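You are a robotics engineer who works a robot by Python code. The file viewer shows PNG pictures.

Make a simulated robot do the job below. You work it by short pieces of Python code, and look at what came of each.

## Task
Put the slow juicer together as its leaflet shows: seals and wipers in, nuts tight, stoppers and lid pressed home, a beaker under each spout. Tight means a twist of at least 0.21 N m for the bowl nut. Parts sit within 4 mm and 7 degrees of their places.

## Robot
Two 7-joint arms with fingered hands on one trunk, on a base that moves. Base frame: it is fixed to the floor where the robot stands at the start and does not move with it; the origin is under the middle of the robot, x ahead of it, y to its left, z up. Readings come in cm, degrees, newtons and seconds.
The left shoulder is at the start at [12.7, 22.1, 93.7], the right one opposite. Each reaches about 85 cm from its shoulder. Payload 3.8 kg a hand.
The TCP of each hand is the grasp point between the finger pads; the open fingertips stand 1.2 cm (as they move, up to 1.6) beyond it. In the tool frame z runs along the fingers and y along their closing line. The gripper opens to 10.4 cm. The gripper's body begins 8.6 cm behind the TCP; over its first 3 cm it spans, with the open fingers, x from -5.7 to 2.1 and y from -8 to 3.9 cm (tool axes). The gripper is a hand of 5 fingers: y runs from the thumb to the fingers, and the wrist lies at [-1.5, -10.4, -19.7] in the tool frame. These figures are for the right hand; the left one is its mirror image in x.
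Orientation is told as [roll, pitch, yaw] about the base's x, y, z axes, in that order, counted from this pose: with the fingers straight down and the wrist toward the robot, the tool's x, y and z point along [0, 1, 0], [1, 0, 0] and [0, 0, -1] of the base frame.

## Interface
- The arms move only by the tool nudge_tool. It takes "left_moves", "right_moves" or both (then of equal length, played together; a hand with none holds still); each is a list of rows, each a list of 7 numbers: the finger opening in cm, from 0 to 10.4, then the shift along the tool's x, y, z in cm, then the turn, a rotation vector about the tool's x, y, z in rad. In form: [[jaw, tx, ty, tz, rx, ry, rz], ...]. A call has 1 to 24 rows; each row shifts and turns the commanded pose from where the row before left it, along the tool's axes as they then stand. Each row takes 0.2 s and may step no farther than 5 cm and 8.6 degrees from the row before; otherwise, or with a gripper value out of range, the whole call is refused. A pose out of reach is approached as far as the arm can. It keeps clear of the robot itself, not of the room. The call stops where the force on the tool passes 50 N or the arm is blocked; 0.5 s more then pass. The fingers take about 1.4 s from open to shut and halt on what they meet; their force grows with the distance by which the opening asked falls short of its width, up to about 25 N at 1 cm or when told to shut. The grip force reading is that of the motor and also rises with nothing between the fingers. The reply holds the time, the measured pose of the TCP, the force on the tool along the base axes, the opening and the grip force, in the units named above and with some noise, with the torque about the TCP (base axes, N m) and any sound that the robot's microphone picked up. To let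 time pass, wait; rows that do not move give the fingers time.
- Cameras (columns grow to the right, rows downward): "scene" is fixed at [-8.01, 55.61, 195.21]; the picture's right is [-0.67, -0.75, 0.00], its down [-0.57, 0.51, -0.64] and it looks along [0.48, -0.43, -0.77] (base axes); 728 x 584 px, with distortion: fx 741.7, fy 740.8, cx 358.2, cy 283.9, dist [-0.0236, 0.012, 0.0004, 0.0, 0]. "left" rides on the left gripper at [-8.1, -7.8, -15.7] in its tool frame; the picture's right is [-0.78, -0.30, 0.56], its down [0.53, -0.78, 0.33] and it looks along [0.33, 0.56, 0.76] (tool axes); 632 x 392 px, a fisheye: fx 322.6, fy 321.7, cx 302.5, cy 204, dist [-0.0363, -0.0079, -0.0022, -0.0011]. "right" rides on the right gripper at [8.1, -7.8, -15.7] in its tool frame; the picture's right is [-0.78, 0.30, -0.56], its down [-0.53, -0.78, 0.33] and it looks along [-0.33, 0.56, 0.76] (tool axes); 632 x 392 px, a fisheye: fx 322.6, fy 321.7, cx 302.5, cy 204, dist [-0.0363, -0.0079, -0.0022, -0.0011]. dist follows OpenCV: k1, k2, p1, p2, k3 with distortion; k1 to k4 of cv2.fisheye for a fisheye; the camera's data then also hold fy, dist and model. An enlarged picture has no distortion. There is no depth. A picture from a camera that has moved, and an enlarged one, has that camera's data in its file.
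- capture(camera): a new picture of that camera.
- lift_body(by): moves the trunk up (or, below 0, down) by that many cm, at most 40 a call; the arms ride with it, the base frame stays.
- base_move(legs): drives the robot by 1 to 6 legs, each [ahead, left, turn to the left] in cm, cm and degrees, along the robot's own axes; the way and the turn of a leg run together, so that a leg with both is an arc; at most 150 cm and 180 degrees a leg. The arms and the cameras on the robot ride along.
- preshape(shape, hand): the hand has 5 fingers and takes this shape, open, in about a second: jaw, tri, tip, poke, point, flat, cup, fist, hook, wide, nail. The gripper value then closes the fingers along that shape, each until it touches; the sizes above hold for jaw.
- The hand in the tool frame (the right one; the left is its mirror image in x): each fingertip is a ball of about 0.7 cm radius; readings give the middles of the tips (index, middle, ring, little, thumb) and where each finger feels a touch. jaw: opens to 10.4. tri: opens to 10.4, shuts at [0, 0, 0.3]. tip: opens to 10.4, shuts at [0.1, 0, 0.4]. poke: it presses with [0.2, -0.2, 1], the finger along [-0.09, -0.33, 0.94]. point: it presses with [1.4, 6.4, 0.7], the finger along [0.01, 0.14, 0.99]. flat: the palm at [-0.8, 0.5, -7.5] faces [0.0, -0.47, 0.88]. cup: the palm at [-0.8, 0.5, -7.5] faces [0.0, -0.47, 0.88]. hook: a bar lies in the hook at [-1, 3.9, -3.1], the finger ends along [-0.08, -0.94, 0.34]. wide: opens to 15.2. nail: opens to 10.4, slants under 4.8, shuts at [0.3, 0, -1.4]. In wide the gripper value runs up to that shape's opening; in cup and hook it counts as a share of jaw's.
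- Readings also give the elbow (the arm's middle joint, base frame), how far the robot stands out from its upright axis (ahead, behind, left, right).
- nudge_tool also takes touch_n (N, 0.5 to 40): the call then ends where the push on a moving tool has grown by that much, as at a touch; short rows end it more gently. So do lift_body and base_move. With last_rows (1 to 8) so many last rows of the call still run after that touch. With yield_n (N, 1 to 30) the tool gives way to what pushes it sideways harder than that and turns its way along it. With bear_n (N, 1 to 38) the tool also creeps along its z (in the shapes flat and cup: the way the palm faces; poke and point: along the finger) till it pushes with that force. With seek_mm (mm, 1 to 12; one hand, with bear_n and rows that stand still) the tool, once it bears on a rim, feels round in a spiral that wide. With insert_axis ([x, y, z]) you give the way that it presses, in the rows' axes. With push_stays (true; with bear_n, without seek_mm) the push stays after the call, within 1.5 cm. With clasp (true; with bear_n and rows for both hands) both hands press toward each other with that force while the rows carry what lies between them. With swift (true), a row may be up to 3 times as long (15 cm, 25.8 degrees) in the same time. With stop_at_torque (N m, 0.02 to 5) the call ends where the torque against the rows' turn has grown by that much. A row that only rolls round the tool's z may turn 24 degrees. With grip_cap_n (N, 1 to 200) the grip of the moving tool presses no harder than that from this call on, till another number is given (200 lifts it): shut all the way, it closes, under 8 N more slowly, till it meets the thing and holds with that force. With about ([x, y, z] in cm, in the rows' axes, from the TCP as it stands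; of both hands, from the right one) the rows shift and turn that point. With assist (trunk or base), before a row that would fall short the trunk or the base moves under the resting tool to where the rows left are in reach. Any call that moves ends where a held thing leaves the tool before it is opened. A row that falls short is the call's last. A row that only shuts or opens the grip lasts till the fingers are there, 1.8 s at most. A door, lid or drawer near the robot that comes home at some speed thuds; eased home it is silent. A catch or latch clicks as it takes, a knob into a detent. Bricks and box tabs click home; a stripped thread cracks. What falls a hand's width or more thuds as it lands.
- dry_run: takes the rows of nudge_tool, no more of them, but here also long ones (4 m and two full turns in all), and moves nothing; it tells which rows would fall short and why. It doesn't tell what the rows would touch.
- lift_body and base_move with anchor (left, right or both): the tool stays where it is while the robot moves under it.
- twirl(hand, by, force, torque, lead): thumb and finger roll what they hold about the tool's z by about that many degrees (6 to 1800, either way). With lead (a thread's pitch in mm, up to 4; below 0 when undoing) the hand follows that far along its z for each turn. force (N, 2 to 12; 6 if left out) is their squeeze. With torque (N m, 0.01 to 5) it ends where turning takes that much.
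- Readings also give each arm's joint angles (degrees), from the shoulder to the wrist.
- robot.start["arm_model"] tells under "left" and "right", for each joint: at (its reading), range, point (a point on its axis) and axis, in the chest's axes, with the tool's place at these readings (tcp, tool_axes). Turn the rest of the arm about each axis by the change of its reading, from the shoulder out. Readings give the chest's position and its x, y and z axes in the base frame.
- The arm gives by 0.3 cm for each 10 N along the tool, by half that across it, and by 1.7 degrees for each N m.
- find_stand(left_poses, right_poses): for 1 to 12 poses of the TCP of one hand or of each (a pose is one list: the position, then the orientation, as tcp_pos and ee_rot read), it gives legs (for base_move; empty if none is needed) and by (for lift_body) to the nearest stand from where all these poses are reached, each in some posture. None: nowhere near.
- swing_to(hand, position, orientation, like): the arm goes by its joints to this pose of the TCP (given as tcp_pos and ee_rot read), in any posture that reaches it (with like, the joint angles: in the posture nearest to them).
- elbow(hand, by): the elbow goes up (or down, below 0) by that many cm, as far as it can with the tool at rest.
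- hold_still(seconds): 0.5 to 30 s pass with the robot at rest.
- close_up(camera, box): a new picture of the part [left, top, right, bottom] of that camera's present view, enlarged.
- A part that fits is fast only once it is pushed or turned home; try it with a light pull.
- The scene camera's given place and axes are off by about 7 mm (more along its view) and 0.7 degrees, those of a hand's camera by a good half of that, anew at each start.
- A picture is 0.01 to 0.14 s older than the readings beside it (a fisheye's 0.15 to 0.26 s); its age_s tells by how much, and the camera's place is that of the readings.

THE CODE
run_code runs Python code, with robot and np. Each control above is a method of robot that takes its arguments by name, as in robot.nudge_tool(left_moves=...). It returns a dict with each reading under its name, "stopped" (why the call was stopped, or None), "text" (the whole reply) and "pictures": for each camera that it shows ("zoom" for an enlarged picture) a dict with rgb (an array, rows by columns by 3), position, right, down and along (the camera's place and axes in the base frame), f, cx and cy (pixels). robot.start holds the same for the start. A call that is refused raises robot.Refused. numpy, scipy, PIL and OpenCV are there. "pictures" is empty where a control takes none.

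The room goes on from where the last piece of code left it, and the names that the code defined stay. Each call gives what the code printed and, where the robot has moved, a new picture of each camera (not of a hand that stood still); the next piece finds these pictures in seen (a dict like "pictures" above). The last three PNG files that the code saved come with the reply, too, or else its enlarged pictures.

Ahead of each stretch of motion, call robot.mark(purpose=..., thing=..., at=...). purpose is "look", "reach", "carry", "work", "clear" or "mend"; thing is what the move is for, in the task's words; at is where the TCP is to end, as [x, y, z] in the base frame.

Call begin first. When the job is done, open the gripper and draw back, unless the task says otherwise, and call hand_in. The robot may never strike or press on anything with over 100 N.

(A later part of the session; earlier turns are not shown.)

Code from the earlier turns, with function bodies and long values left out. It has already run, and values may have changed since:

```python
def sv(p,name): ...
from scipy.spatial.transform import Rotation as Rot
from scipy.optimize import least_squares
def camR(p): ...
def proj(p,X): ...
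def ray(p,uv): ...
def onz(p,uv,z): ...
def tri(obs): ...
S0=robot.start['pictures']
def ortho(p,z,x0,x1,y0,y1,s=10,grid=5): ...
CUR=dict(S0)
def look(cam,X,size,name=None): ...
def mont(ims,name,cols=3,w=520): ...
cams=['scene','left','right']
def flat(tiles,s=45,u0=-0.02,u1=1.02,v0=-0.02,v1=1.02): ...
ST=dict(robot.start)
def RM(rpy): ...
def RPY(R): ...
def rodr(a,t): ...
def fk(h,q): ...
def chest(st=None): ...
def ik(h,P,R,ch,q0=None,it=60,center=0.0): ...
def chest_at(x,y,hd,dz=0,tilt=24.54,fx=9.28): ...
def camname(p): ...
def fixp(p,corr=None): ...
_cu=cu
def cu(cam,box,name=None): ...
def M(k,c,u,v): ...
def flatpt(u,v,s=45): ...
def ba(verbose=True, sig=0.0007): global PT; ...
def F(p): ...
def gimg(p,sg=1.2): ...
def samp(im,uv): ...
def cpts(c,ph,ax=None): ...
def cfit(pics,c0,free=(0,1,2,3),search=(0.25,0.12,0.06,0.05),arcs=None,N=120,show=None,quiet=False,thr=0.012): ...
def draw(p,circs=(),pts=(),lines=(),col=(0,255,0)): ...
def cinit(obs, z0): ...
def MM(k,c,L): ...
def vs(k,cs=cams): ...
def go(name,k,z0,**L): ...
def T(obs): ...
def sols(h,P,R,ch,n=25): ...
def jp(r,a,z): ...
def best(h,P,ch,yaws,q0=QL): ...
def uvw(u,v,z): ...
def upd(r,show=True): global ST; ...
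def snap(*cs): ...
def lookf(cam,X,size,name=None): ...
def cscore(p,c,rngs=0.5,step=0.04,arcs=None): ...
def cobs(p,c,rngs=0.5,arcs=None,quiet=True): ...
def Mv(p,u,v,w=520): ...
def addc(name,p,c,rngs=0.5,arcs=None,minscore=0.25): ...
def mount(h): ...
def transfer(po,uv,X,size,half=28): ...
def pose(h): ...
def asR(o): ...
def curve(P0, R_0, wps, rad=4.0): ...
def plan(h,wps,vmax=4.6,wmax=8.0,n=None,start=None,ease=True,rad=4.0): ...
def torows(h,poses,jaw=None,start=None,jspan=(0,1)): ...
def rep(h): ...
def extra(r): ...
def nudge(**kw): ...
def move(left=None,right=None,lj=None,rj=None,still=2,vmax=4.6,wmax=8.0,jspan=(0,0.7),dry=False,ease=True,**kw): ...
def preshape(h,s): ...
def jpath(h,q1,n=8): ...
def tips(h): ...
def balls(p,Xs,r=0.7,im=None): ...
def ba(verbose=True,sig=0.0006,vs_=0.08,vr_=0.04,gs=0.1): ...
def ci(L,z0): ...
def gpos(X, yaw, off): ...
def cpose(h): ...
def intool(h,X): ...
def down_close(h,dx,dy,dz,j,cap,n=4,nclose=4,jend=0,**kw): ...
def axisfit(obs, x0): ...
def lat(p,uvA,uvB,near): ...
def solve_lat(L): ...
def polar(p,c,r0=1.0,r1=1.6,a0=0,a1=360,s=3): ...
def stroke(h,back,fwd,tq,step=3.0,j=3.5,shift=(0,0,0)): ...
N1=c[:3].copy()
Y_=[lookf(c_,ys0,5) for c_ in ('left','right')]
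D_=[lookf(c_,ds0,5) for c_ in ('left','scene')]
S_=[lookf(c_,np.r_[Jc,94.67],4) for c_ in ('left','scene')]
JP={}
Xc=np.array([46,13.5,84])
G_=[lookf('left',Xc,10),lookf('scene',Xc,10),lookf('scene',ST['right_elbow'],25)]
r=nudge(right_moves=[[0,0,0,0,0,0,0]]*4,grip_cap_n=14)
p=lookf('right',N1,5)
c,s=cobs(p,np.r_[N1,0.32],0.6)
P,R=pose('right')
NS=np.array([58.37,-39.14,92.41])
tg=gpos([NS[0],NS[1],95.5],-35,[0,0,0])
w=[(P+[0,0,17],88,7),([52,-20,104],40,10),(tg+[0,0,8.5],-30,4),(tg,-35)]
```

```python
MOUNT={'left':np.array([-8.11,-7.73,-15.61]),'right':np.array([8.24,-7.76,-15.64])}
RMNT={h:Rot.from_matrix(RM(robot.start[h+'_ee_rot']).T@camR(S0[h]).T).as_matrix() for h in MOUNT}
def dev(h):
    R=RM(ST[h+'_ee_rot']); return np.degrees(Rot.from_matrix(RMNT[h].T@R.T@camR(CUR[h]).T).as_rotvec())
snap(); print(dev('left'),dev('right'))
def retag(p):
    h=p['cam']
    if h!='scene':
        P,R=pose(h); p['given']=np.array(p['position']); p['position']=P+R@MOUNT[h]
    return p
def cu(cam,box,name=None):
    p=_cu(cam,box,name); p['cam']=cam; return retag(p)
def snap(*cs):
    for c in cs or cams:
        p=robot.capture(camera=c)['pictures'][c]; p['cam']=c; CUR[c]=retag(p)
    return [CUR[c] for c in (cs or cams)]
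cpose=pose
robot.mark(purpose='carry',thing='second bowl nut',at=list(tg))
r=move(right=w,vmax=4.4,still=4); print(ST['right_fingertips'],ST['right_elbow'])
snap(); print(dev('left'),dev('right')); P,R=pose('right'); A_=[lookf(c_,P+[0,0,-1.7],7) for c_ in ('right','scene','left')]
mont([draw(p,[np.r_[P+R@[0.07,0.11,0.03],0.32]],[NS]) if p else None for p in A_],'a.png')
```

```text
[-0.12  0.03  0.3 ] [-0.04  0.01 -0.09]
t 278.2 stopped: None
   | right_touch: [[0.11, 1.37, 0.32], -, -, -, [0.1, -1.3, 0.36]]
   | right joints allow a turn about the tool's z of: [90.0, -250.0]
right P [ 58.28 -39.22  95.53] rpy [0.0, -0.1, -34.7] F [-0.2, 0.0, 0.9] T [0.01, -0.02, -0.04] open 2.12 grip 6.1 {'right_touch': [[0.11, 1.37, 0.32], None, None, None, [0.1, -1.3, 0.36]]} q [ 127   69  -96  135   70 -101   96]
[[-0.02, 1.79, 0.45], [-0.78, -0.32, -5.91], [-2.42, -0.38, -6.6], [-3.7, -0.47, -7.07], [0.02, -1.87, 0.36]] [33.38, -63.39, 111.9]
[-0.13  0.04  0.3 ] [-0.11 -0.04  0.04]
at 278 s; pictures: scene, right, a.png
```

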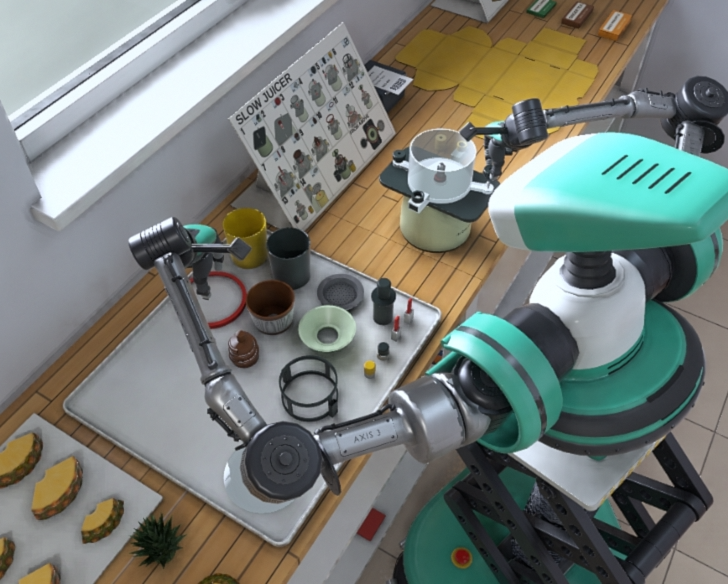

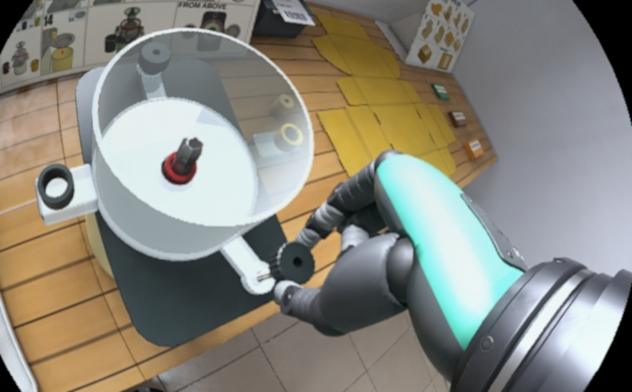

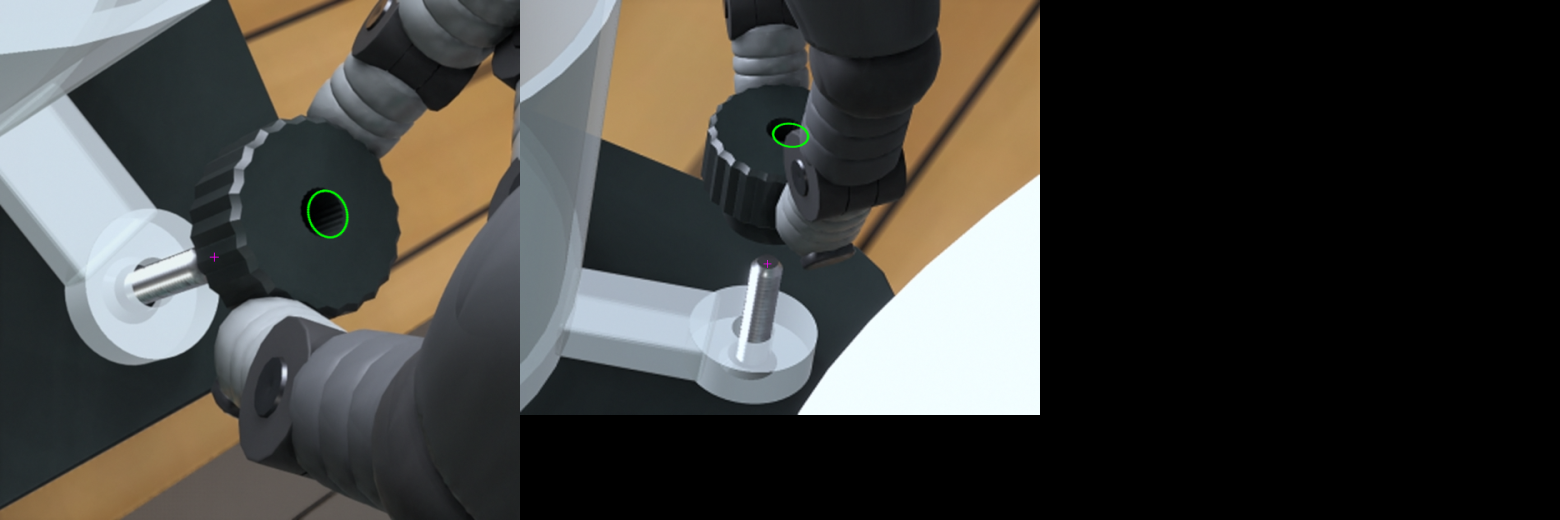

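```python
X,e_=T([Mv(A_[0],322,212),Mv(A_[1],785,130)]); print(X,e_,X-NS,intool('right',X))
c=cfit(A_[:2],np.r_[X,1.27,0,0],free=(0,1,2,3,4,5),search=(0.1,0.06,0.04)); print(np.degrees(c[4:]))
L=[lat(A_[0],Mv(A_[0],322,212)[1],Mv(A_[0],165,277)[1],NS),lat(A_[1],Mv(A_[1],785,130)[1],Mv(A_[1],767,264)[1],NS)]
d=solve_lat(L)
mont([draw(p,[c,np.r_[X-[0,0,1.3],1.36],np.r_[X-[0,0,1.95],0.85]],[NS],[[NS,NS-[0,0,1.5]],[X,X-[0,0,2]]]) for p in A_[:2]],'a.png',cols=2,w=728)
```

```text
[ 58.4  -39.    95.74] [0.02 0.02] [0.03 0.14 3.33] [ 0.25 -0.02 -0.21]
  circle [ 58.38 -38.94  95.81   1.27   0.01   0.01] inl 0.87 218
[0.68 0.33]
lateral [[-0.98, -0.18], [-0.82, -0.58]] [0.11 0.1 ] -> [-0.1  -0.02] res [-0.  0.]
at 278 s; pictures: a.png
```

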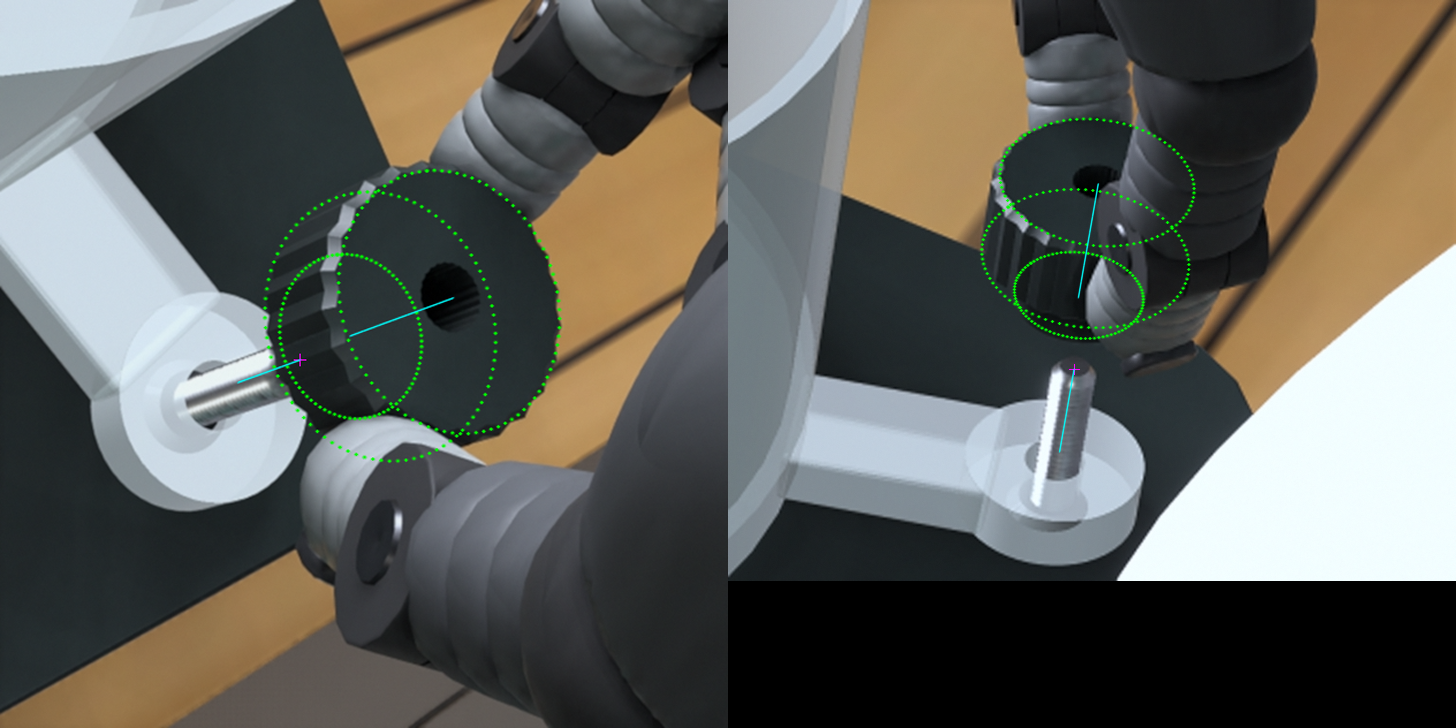

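```python
tg=P+[-0.09,-0.07,0]
robot.mark(purpose='carry',thing='second bowl nut',at=[tg[0],tg[1],93.0])
r=move(right=[(tg+[0,0,-0.5],None,0.2),(tg+[0,0,-2.9],None)],vmax=0.35,still=3,touch_n=2.5); print(ST['right_fingertips'])
snap(); P,R=pose('right'); A_=[lookf(c_,NS+[0,0,0.3],6) for c_ in ('right','scene')]
mont([draw(p,[np.r_[P+R@[0.15,0.05,-0.1],0.32]],[NS]) for p in A_],'a.png',cols=2,w=600)
```

```text
t 280.7 stopped: stopped in row 10 (right hand): the force on the tool changed by as much as was asked; the commanded pose now lies on the row's line, as far along as the tool got
   | right_touch: [[0.02, 1.43, 0.38], -, -, -, [0.07, -1.33, 0.3]]
   | right joints allow a turn about the tool's z of: [80.0, -250.0]
   | stopped in row 10 (right hand): the force on the tool changed by as much as was asked; the commanded pose now lies on the row's line, as far along as the tool got
right P [ 58.11 -39.23  93.13] rpy [0.0, 0.0, -34.7] F [0.7, 0.3, -0.4] T [-0.01, 0.0, 0.01] open 2.17 grip 6.1 {'right_touch': [[0.02, 1.43, 0.38], None, None, None, [0.07, -1.33, 0.3]]} q [124  70 -98 137  66 -99  98]
[[-0.02, 1.79, 0.45], [-0.78, -0.32, -5.91], [-2.42, -0.38, -6.6], [-3.7, -0.47, -7.07], [0.02, -1.87, 0.36]]
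at 281 s; pictures: scene, right, a.png
```

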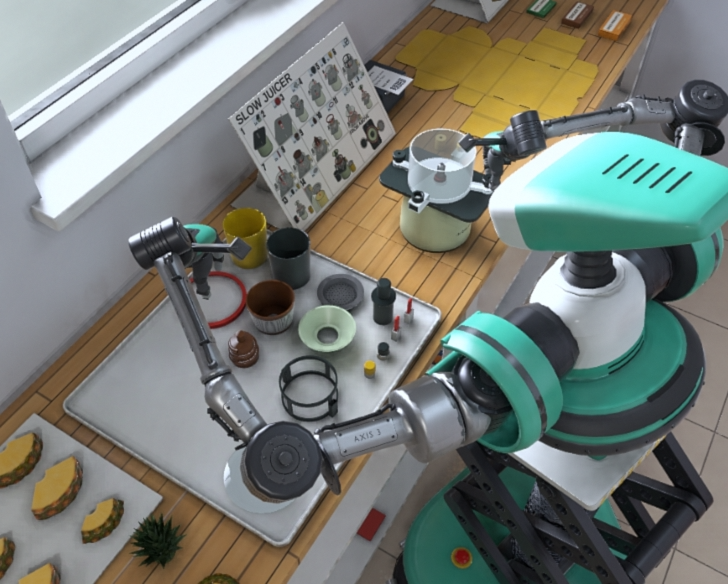

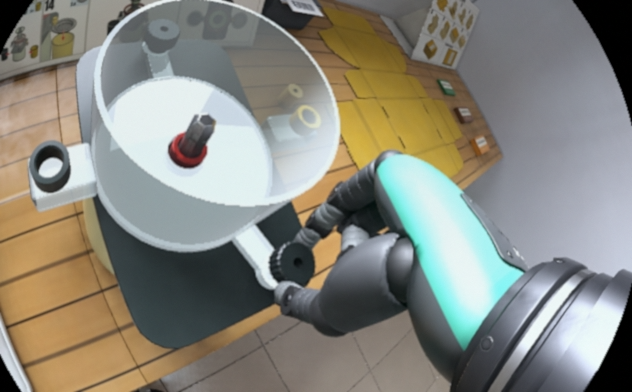

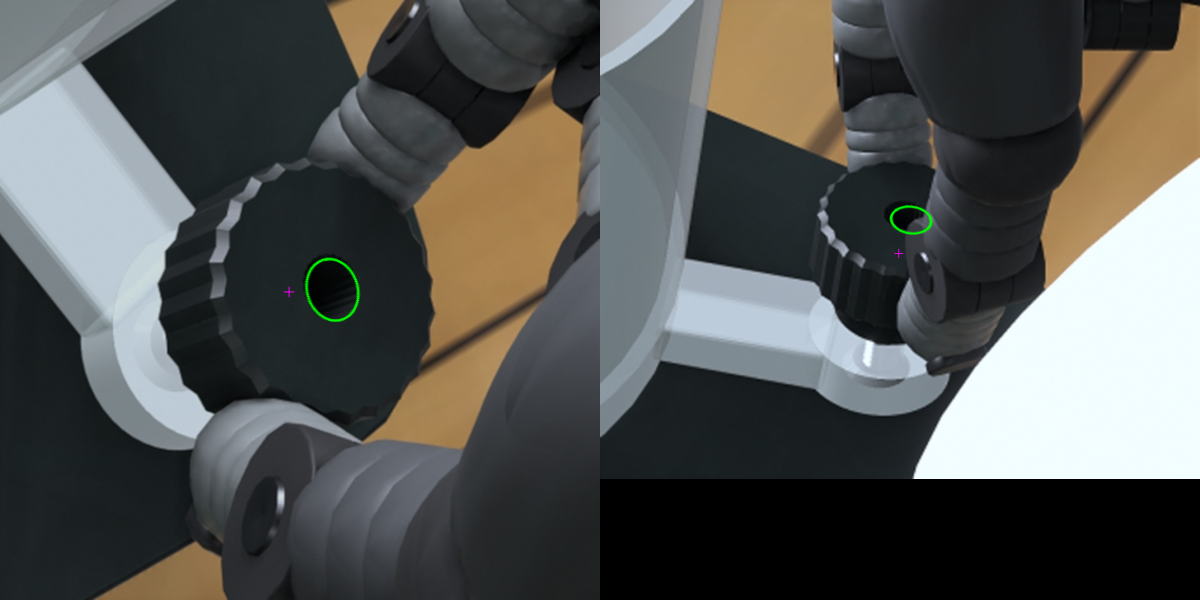

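```python
robot.mark(purpose='work',thing='second bowl nut',at=[58.1,-39.2,92.6])
r=upd(robot.twirl(hand='right',by=1440,force=10,torque=0.12,lead=1.6)); extra(r); rep('right'); print(ST['right_fingertips'])
snap(); A_=[lookf(c_,NS+[0,0,0.3],6) for c_ in ('right','scene')]
mont([draw(p,pts=[NS]) for p in A_],'a.png',cols=2,w=600)
```

```text
t 332.2 stopped: the twist at the wrist rose to the torque asked for
   | fingers rolled: 1066.0
   | strokes: 26
right P [ 58.2  -39.21  92.65] rpy [0.0, 0.0, -35.1] F [0.6, -0.1, 0.6] T [0.01, -0.02, -0.01] open 3.14 grip 0.0 {'right_touch': [[0.02, 1.43, 0.38], None, None, None, [0.07, -1.33, 0.3]]} q [123  69 -98 137  65 -99  99]
[[-0.03, 2.2, 0.33], [-0.84, -0.32, -5.05], [-2.46, -0.57, -5.94], [-3.71, -0.6, -6.44], [0.0, -2.44, 0.27]]
at 332 s; pictures: scene, right, a.png
```

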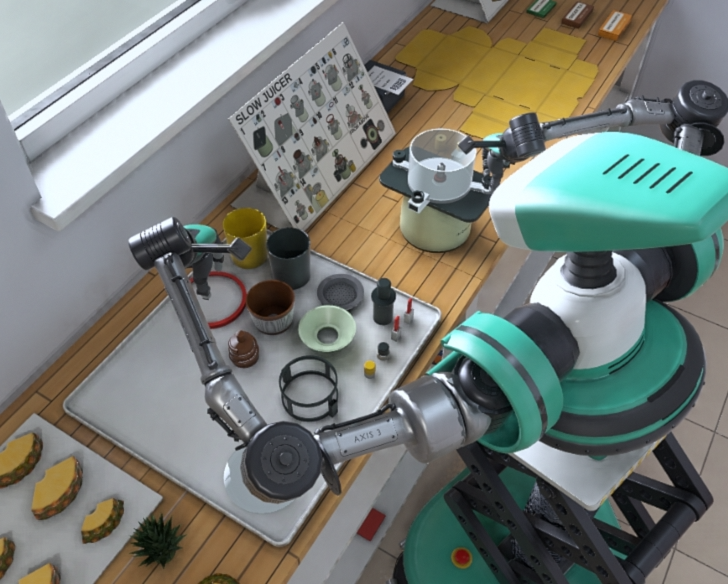

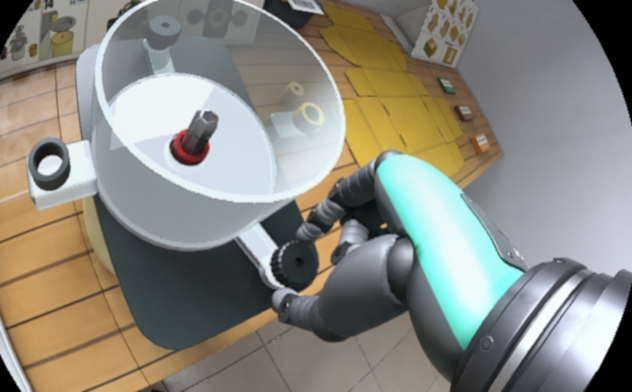

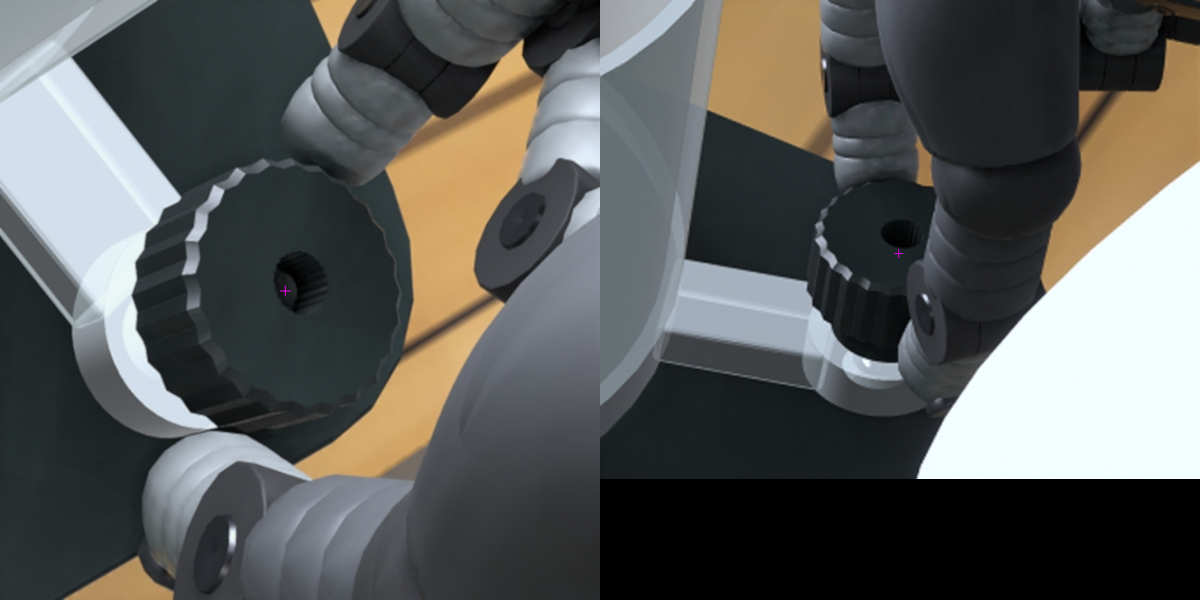

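```python
cN=cobs(A_[0],np.r_[NS[:2],92.87,0.33],0.4)[0]; it=intool('right',cN); print(cN,it)
preshape('right','tri')
d=it-np.array([0.1,0.12,-0.45]); print(d)
r=nudge(right_moves=[[5,*(d*0.5),0,0,0],[3.6,*(d*0.5),0,0,0],[3.4,0,0,0,0,0,0],[3.4,0,0,0,0,0,0]]+[[0,0,0,0,0,0,0]]*4,grip_cap_n=200); print(ST['right_fingertips'])
def centre3(h):
    pts=np.array([t[:2] for t in ST[h+'_touch'] if t is not None]); 
    return least_squares(lambda c:np.r_[np.linalg.norm(pts-c,axis=1)-1.36,c*0.02],[0,0]).x
print(centre3('right'))
snap('right','scene'); Q0=lookf('scene',cN[:3],3)
```

```text
[ 58.38 -39.04  92.87   0.33] [ 0.24  0.05 -0.22]
t 333.1 stopped: None
9.53 [[0.83, 5.71, 0.33], [-0.9, 5.39, 0.5], [-2.53, -0.69, -5.65], [-3.6, -0.74, -6.18], [-0.09, -5.69, 0.12]]
[ 0.14 -0.07  0.23]
t 336.6 stopped: None
   | left_mean force: [0.28, -0.09, -0.02]
   | right_mean force: [-0.31, 0.18, 0.17]
   | right_touch: [[0.7, 1.32, 0.33], [-0.71, 1.37, 0.27], -, -, [0.01, -1.21, 0.15]]
   | right joints allow a turn about the tool's z of: [80.0, -260.0]
right P [ 58.18 -39.15  92.29] rpy [0.0, 0.0, -35.1] F [-1.3, 1.6, -0.1] T [0.0, -0.03, 0.04] open 2.01 grip 25.1 {'right_touch': [[0.7, 1.32, 0.33], [-0.71, 1.37, 0.27], None, None, [0.01, -1.21, 0.15]]} q [123  69 -99 137  65 -99  99]
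[[0.9, 1.7, 0.29], [-0.8, 1.72, 0.31], [-2.45, -0.67, -6.39], [-3.61, -0.7, -6.92], [-0.08, -1.71, 0.25]]
[-0.04  0.17]
at 337 s; pictures: scene, right, 589_zoom.png
```

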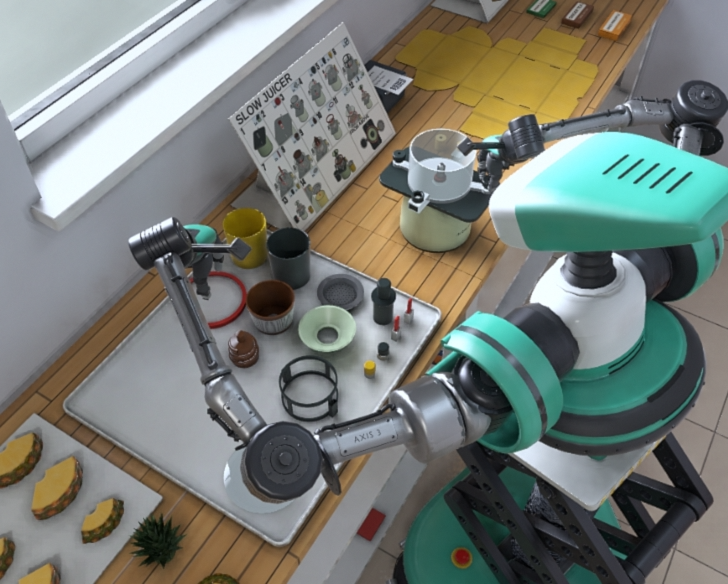

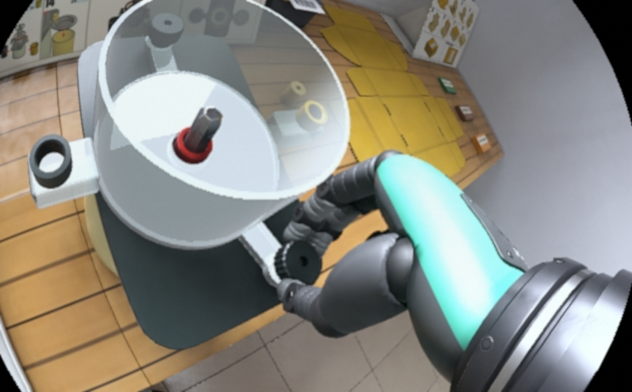

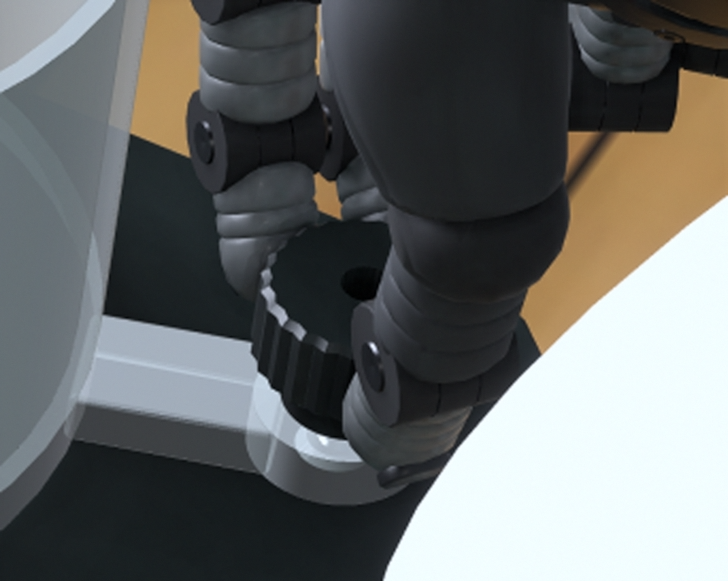

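```python
def turn(h,deg,tq,step=3.0):
    c3=centre3(h); n=int(round(deg/step))
    r=nudge(**{h+'_moves':[[0,0,0,0,0,0,np.radians(deg/n)]]*n},stop_at_torque=tq,about=[float(c3[0]),float(c3[1]),0]); print(ST[h+'_fingertips']); return r
r=turn('right',27,0.29)
if not r['stopped'] and np.linalg.norm(ST['right_wrist_force'])<6:
    r=turn('right',21,max(0.3-ST['right_ft_torque'][2],0.06))
snap('right','scene'); Q1=lookf('scene',cN[:3],3); mont([Q0,Q1],'a.png',cols=2,w=600)
```

```text
t 339.7 stopped: None
   | right_touch: [[0.75, 1.36, 0.4], [-0.65, 1.2, 0.35], -, -, [-0.09, -1.31, 0.14]]
   | right joints allow a turn about the tool's z of: [60.0, -280.0]
right P [ 58.13 -39.13  92.3 ] rpy [0.2, -0.1, -61.5] F [-4.3, -0.2, 1.3] T [-0.01, -0.02, 0.25] open 1.85 grip 25.0 {'right_touch': [[0.75, 1.36, 0.4], [-0.65, 1.2, 0.35], None, None, [-0.09, -1.31, 0.14]]} q [ 125   58 -102  129   74 -111  127]
[[0.88, 1.68, 0.36], [-1.02, 1.54, 0.28], [-2.54, -0.45, -6.61], [-3.72, -0.53, -7.05], [-0.08, -1.71, 0.25]]
t 341.5 stopped: None
   | right_touch: [[0.65, 1.26, 0.39], [-0.79, 1.37, 0.31], -, -, [0.21, -1.12, 0.11]]
   | right joints allow a turn about the tool's z of: [30.0, -300.0]
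right P [ 58.41 -38.87  92.3 ] rpy [0.5, 0.0, -82.9] F [3.7, 1.0, 0.0] T [-0.01, -0.03, 0.24] open 1.86 grip 25.3 {'right_touch': [[0.65, 1.26, 0.39], [-0.79, 1.37, 0.31], None, None, [0.21, -1.12, 0.11]]} q [ 134   49 -114  121   87 -112  147]
[[0.79, 1.63, 0.37], [-0.92, 1.71, 0.27], [-2.54, -0.45, -6.61], [-3.72, -0.53, -7.05], [0.15, -1.68, 0.24]]
at 342 s; pictures: scene, right, a.png
```

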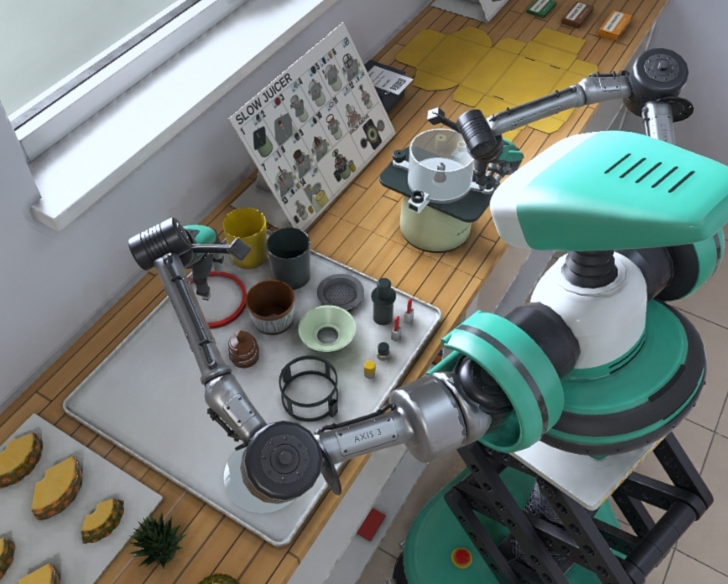

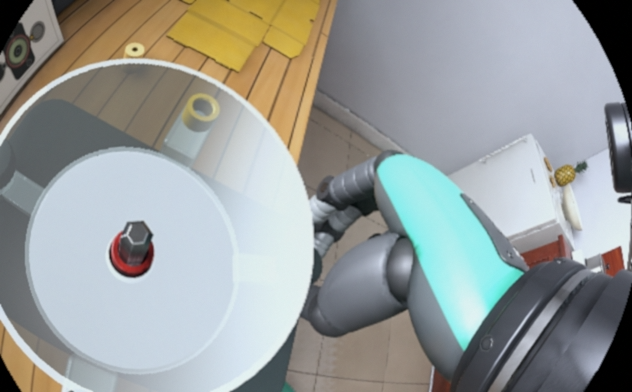

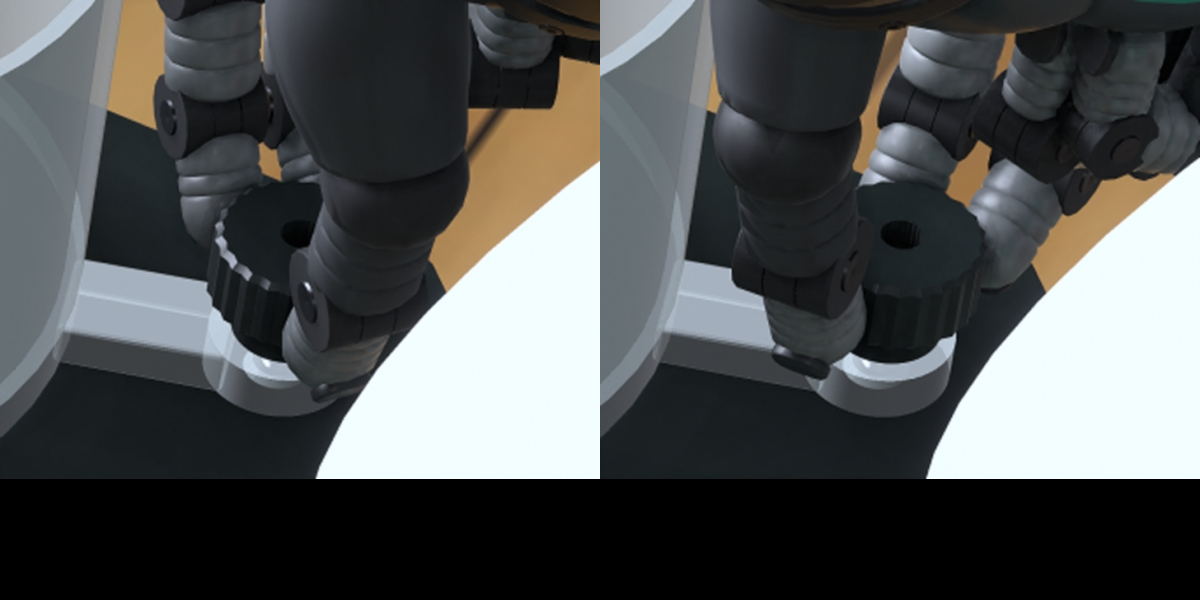

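```python
def regrip(h,back,j=3.3):
    c3=centre3(h); nb=int(np.ceil(abs(back)/13))
    r=nudge(**{h+'_moves':[[j,0,0,0,0,0,0]]+[[j,0,0,0,0,0,-np.radians(back/nb)]]*nb+[[j,0,0,0,0,0,0]]+[[0,0,0,0,0,0,0]]*3},grip_cap_n=200,about=[float(c3[0]),float(c3[1]),0]); print(ST[h+'_fingertips'],centre3(h)); return r
r=regrip('right',42)
if np.linalg.norm(ST['right_wrist_force'])<6 and sum(t is not None for t in ST['right_touch'])==3:
    r=turn('right',36,0.31)
snap('right','scene'); Q2=lookf('scene',cN[:3],3); mont([Q1,Q2],'a.png',cols=2,w=600)
```

```text
t 345.9 stopped: None
   | left_mean force: [-0.12, -0.05, 0.04]
   | right_mean force: [0.91, -0.91, 0.13]
   | right_touch: [[0.84, 1.25, 0.38], [-0.75, 1.27, 0.3], -, -, [-0.01, -1.18, 0.14]]
   | right joints allow a turn about the tool's z of: [90.0, -260.0]
right P [ 58.08 -38.95  92.28] rpy [-0.1, -0.2, -41.2] F [-0.2, -1.2, 0.6] T [-0.03, 0.0, -0.01] open 1.91 grip 25.1 {'right_touch': [[0.84, 1.25, 0.38], [-0.75, 1.27, 0.3], None, None, [-0.01, -1.18, 0.14]]} q [ 143   63 -119  136   71  -95  109]
[[0.99, 1.62, 0.41], [-0.9, 1.61, 0.25], [-2.55, -0.55, -6.47], [-3.59, -0.68, -6.93], [0.04, -1.62, 0.21]] [0.03 0.17]
t 350.1 stopped: stopped in row 11 (right hand): the torque grew by the amount asked; the commanded pose is now the measured one
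   | right_touch: [[0.81, 1.29, 0.45], [-0.71, 1.27, 0.34], -, -, [0.11, -1.24, 0.24]]
   | right joints allow a turn about the tool's z of: [40.0, -290.0]
   | stopped in row 11 (right hand): the torque grew by the amount asked; the commanded pose is now the measured one
right P [ 58.32 -38.88  92.37] rpy [0.3, -0.2, -71.6] F [1.9, -1.5, 0.0] T [-0.03, -0.03, 0.29] open 1.76 grip 25.1 {'right_touch': [[0.81, 1.29, 0.45], [-0.71, 1.27, 0.34], None, None, [0.11, -1.24, 0.24]]} q [ 138   51 -116  126   83 -108  138]
[[0.98, 1.61, 0.39], [-0.83, 1.72, 0.28], [-2.48, -0.5, -6.68], [-3.54, -0.55, -7.13], [0.01, -1.78, 0.19]]
at 350 s; pictures: scene, right, a.png
```

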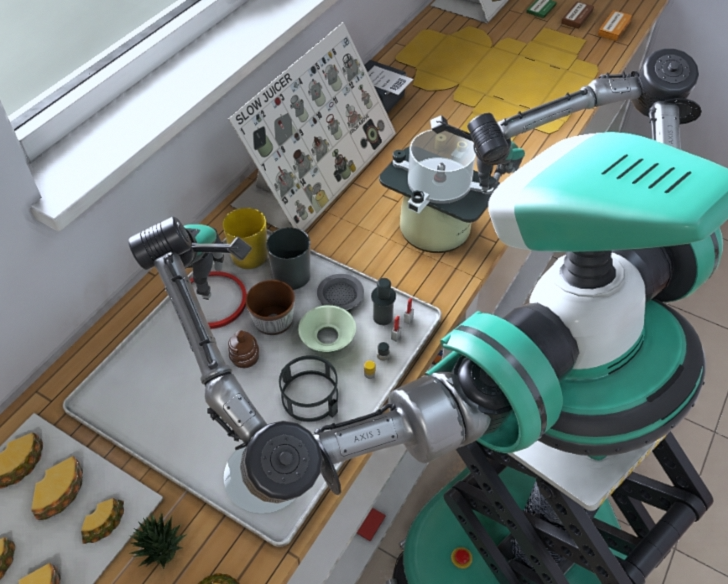

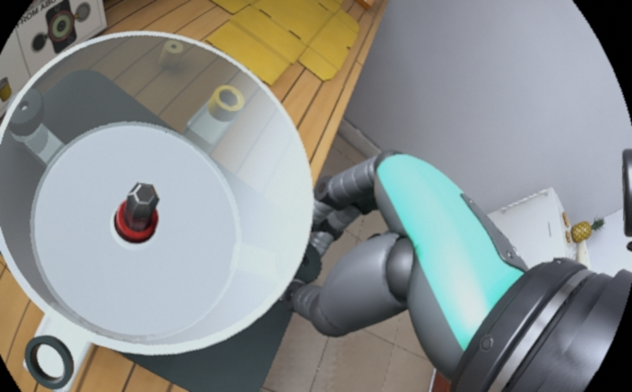

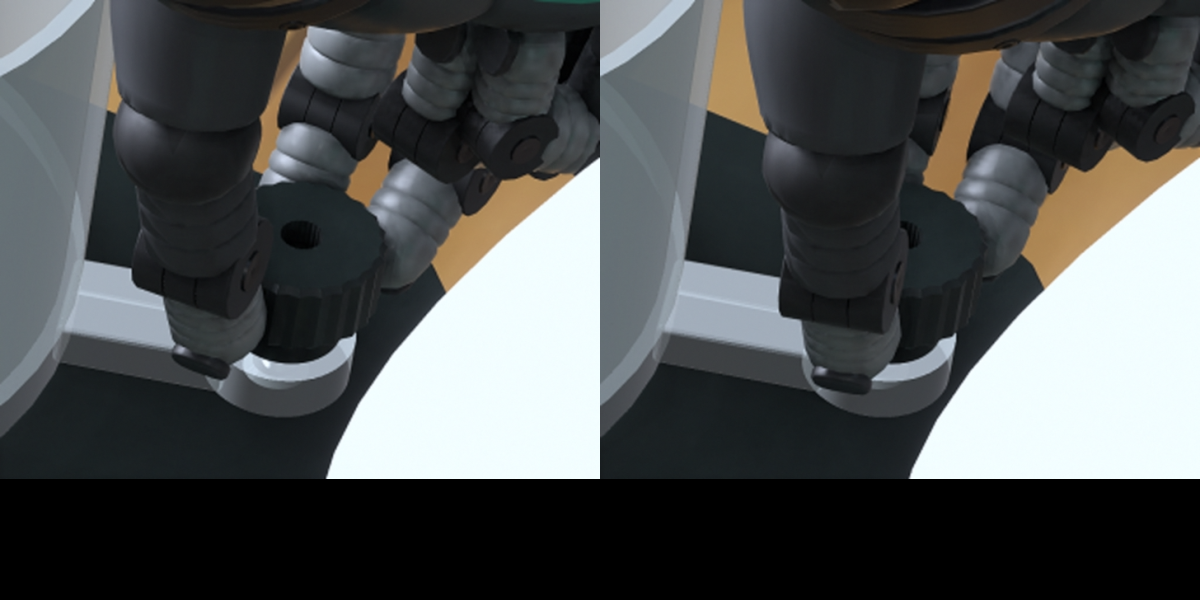

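```python
snap('scene'); 
def topfit(X,r=0.83,cam='scene',rng_=0.6,size=5):
    p=lookf(cam,X,size); c,s=cobs(p,np.r_[X[:3],r],rng_); return c,s,p
print(PT['ystop'],PT['dstop'])
pys=lookf('scene',PT['ystop']-[0,0,1],5); pds=lookf('scene',PT['dstop']-[0,0,1],5); pyl=lookf('left',PT['ystop']-[0,0,1],6); pdl=lookf('left',PT['dstop']-[0,0,1],6)
mont([draw(p,[np.r_[X,0.8],np.r_[X-[0,0,0.2],1.0],np.r_[X-[0,0,2.0],1.0],np.r_[X[:2],76.45,1.0]]) for p,X in ((pys,PT['ystop']),(pyl,PT['ystop']),(pds,PT['dstop']),(pdl,PT['dstop']))],'a.png',cols=4,w=450)
robot.mark(purpose='clear',thing='second bowl nut',at=[57,-38,102])
r=nudge(right_moves=[[4.0,0,0,0,0,0,0],[4.2,0,0,-0.8,0,0,-0.03],[4.2,0,0,-2.5,0,0,-0.1],[4.2,0,0,-3.2,0,0,-0.13],[4.2,-0.5,0,-2.5,0,0,-0.13]])
preshape('right','tip')
YS=PT['ystop'].copy()
w=[([54,-30,103],-10,6),([48,-2,96],65,8),(np.r_[YS[:2],88],70,3),(np.r_[YS[:2],82.5],70)]
move(right=w,dry=True)
```

```text
[47.9   3.18 79.53] [49.34 -1.63 79.6 ]
t 352.5 stopped: None
   | right joints allow a turn about the tool's z of: [80.0, -260.0]
right P [ 57.73 -39.19 101.45] rpy [0.3, -0.2, -49.6] F [-0.6, 0.5, 0.5] T [0.02, -0.03, 0.03] open 4.26 grip 0.1 {} q [ 148   60 -109  128   85 -107  109]
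t 353.4 stopped: None
9.26 [[0.23, 5.76, 0.27], [-1.0, -0.44, -4.38], [-2.5, -0.66, -5.5], [-3.74, -0.75, -6.19], [0.1, -5.74, 0.21]]
21 rows; every row is in reach
right fingertips at the last pose, as now bent (base frame): [[49.7, 8.8, 82.3], [48.5, 2.4, 87.0], [49.9, 1.7, 88.0], [51.0, 1.2, 88.7], [45.8, -2.3, 82.3]]
at 354 s; pictures: scene, right, a.png
```

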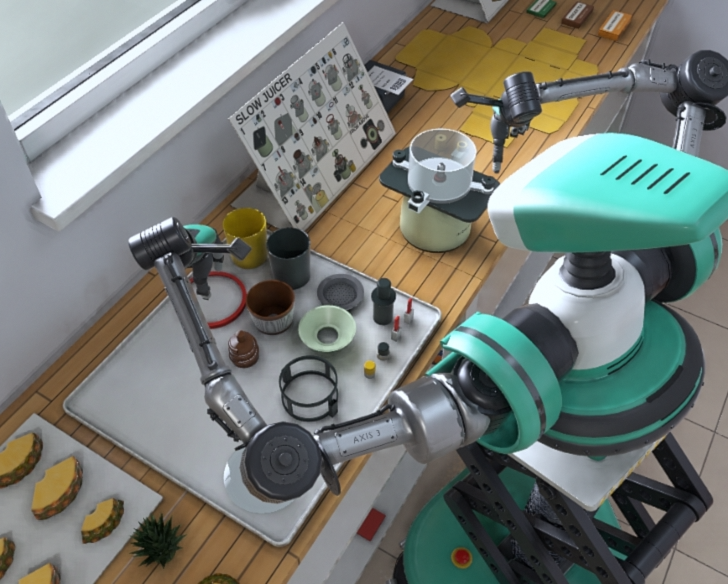

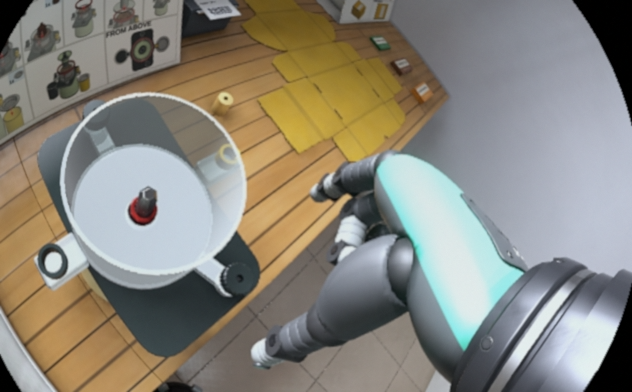

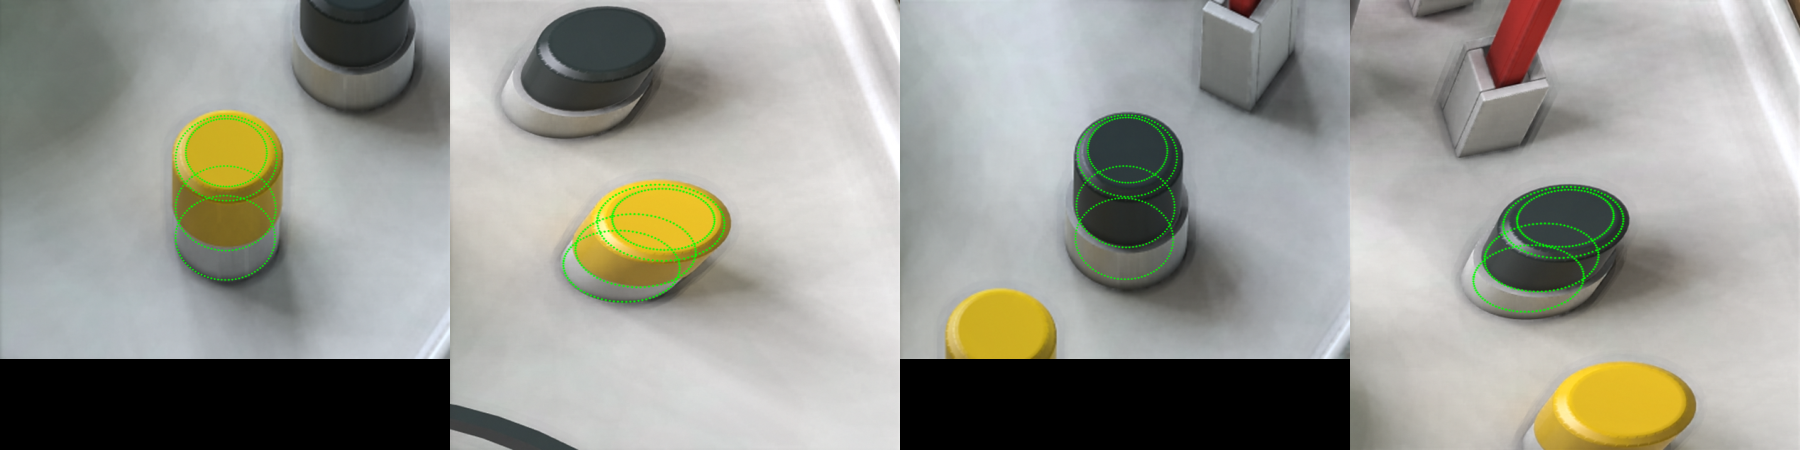

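```python
snap('right'); JR=[lookf('right',JP['ys'][0],4),lookf('right',JP['ds'][0],5),lookf('right',JP['shaft'][0],4)]
robot.mark(purpose='reach',thing='yellow stopper',at=[YS[0],YS[1],79.05])
r=move(right=w,rj=3.6,vmax=4.4,still=4); print(ST['right_elbow'])
snap('right'); YS[2]=79.6; p=lookf('right',YS,5); c,s=cobs(p,np.r_[YS,0.85],0.5); print(c,s,intool('right',c),intool('right',YS))
mont([draw(p,[c,np.r_[c[:3]-[0,0,0.22],1.07],np.r_[c[:3]-[0,0,1.9],1.07]])]+[draw(q,pts=[JP['ys'][0],JP['ds'][0],JP['shaft'][0]]) for q in JR],'a.png',cols=4,w=450)
```

```text
t 360.9 stopped: None
   | left_mean force: [0.04, 0.05, 0.06]
   | right_mean force: [0.04, -0.09, -0.02]
   | right joints allow a turn about the tool's z of: [110.0, -130.0]
right P [47.71  3.11 82.59] rpy [0.3, -0.2, 70.2] F [0.2, -0.1, 0.5] T [0.03, 0.01, 0.05] open 3.39 grip 0.1 {} q [ 116    8 -107  114   67  -43   49]
[49.86, -38.51, 112.19]
[47.92  3.17 79.6   0.85] 0.48841366 [-0.19  0.11  2.99] [-0.17  0.12  2.99]
at 361 s; pictures: scene, right, a.png
```

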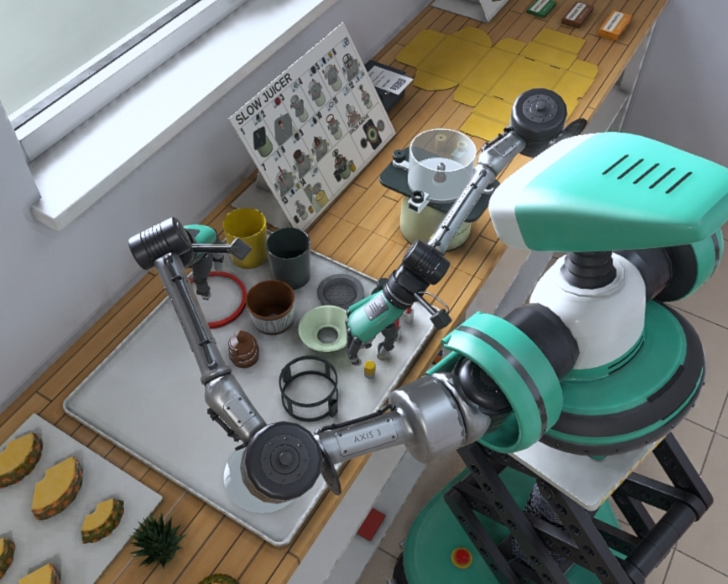

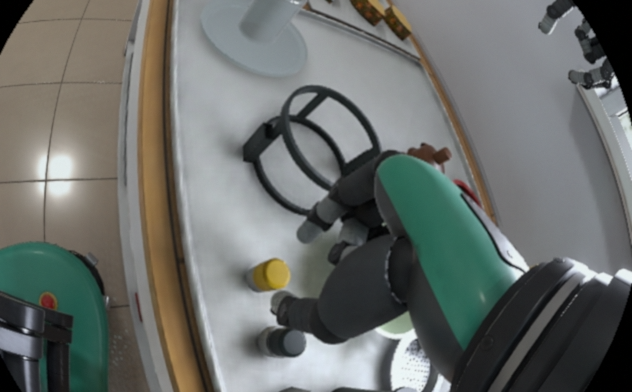

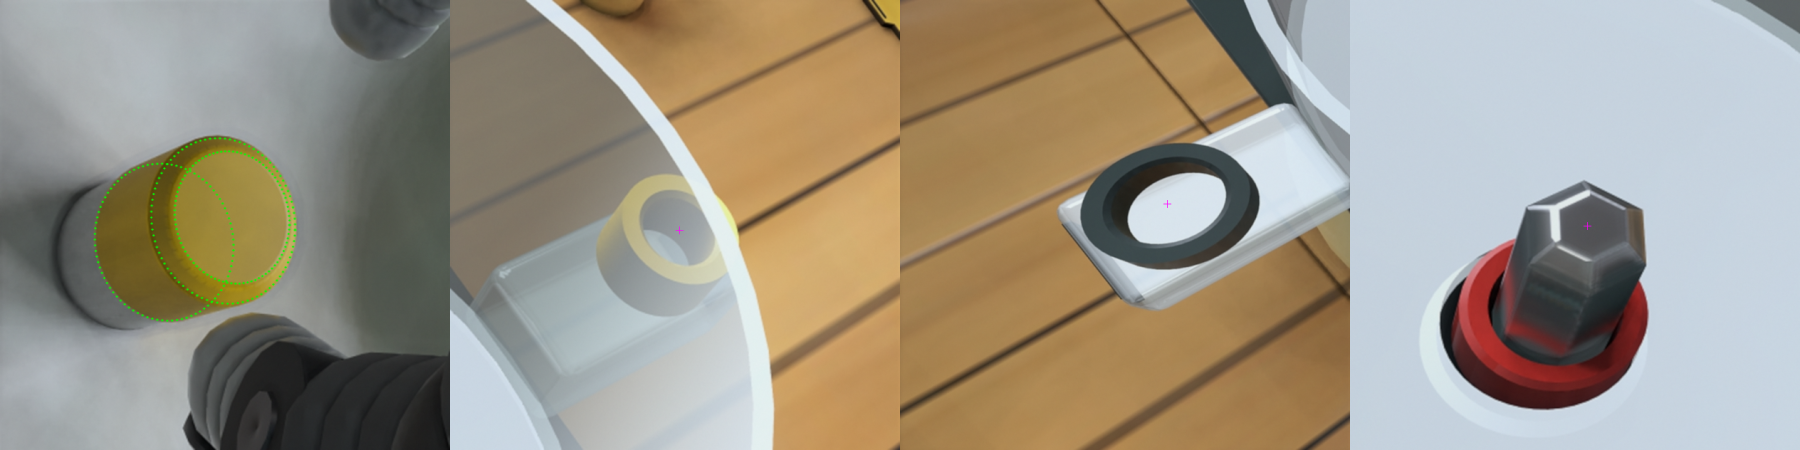

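```python
r=down_close('right',-0.28,0.07,3.5,3.4,14)
snap('right'); p=lookf('right',YS,5); c,s=cobs(p,np.r_[YS,0.85],0.5); print(c,s,intool('right',c)); YIN=intool('right',c)
sv(draw(p,[c,np.r_[c[:3]-[0,0,0.22],1.07],np.r_[c[:3]-[0,0,1.9],1.07]]),'a.png')
YK=np.array([69.0,-42.54,93.55]); DK=np.array([64.29,-24.72,93.6])
P,R=pose('right'); tg=gpos([YK[0],YK[1],97.4],10,[0.1,0.05,0])
w=[(P+[0,0,3],None,1),(P+[0,0,17],65,6),([57,-30,105],30,8),(tg+[0,0,7],10,3),(tg,10)]
move(right=w,dry=True)
```

```text
t 364.3 stopped: None
   | left_mean force: [0.05, 0.08, 0.18]
   | right_mean force: [0.04, -0.05, 0.14]
   | right_touch: [[0.01, 0.85, 0.37], -, -, -, [0.11, -1.28, 0.23]]
   | right joints allow a turn about the tool's z of: [110.0, -20.0]
right P [48.14  3.22 78.91] rpy [0.3, -0.2, 70.2] F [-0.5, -0.2, 0.0] T [-0.03, 0.01, 0.01] open 1.65 grip 13.9 {'right_touch': [[0.01, 0.85, 0.37], None, None, None, [0.11, -1.28, 0.23]]} q [ 113    6 -110  112   62  -40   52]
[[-0.04, 1.3, 0.48], [-0.79, -0.32, -5.7], [-2.52, -0.59, -6.4], [-3.63, -0.58, -7.03], [-0.01, -1.83, 0.2]]
[47.87  3.14 79.6   0.85] 0.3638222 [ 0.23 -0.16 -0.69]
20 rows; every row is in reach
right fingertips at the last pose, as now bent (base frame): [[70.1, -42.4, 97.3], [68.7, -43.4, 103.4], [68.7, -45.2, 104.1], [68.9, -46.3, 104.8], [67.1, -42.9, 97.4]]
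at 364 s; pictures: scene, right, a.png
```

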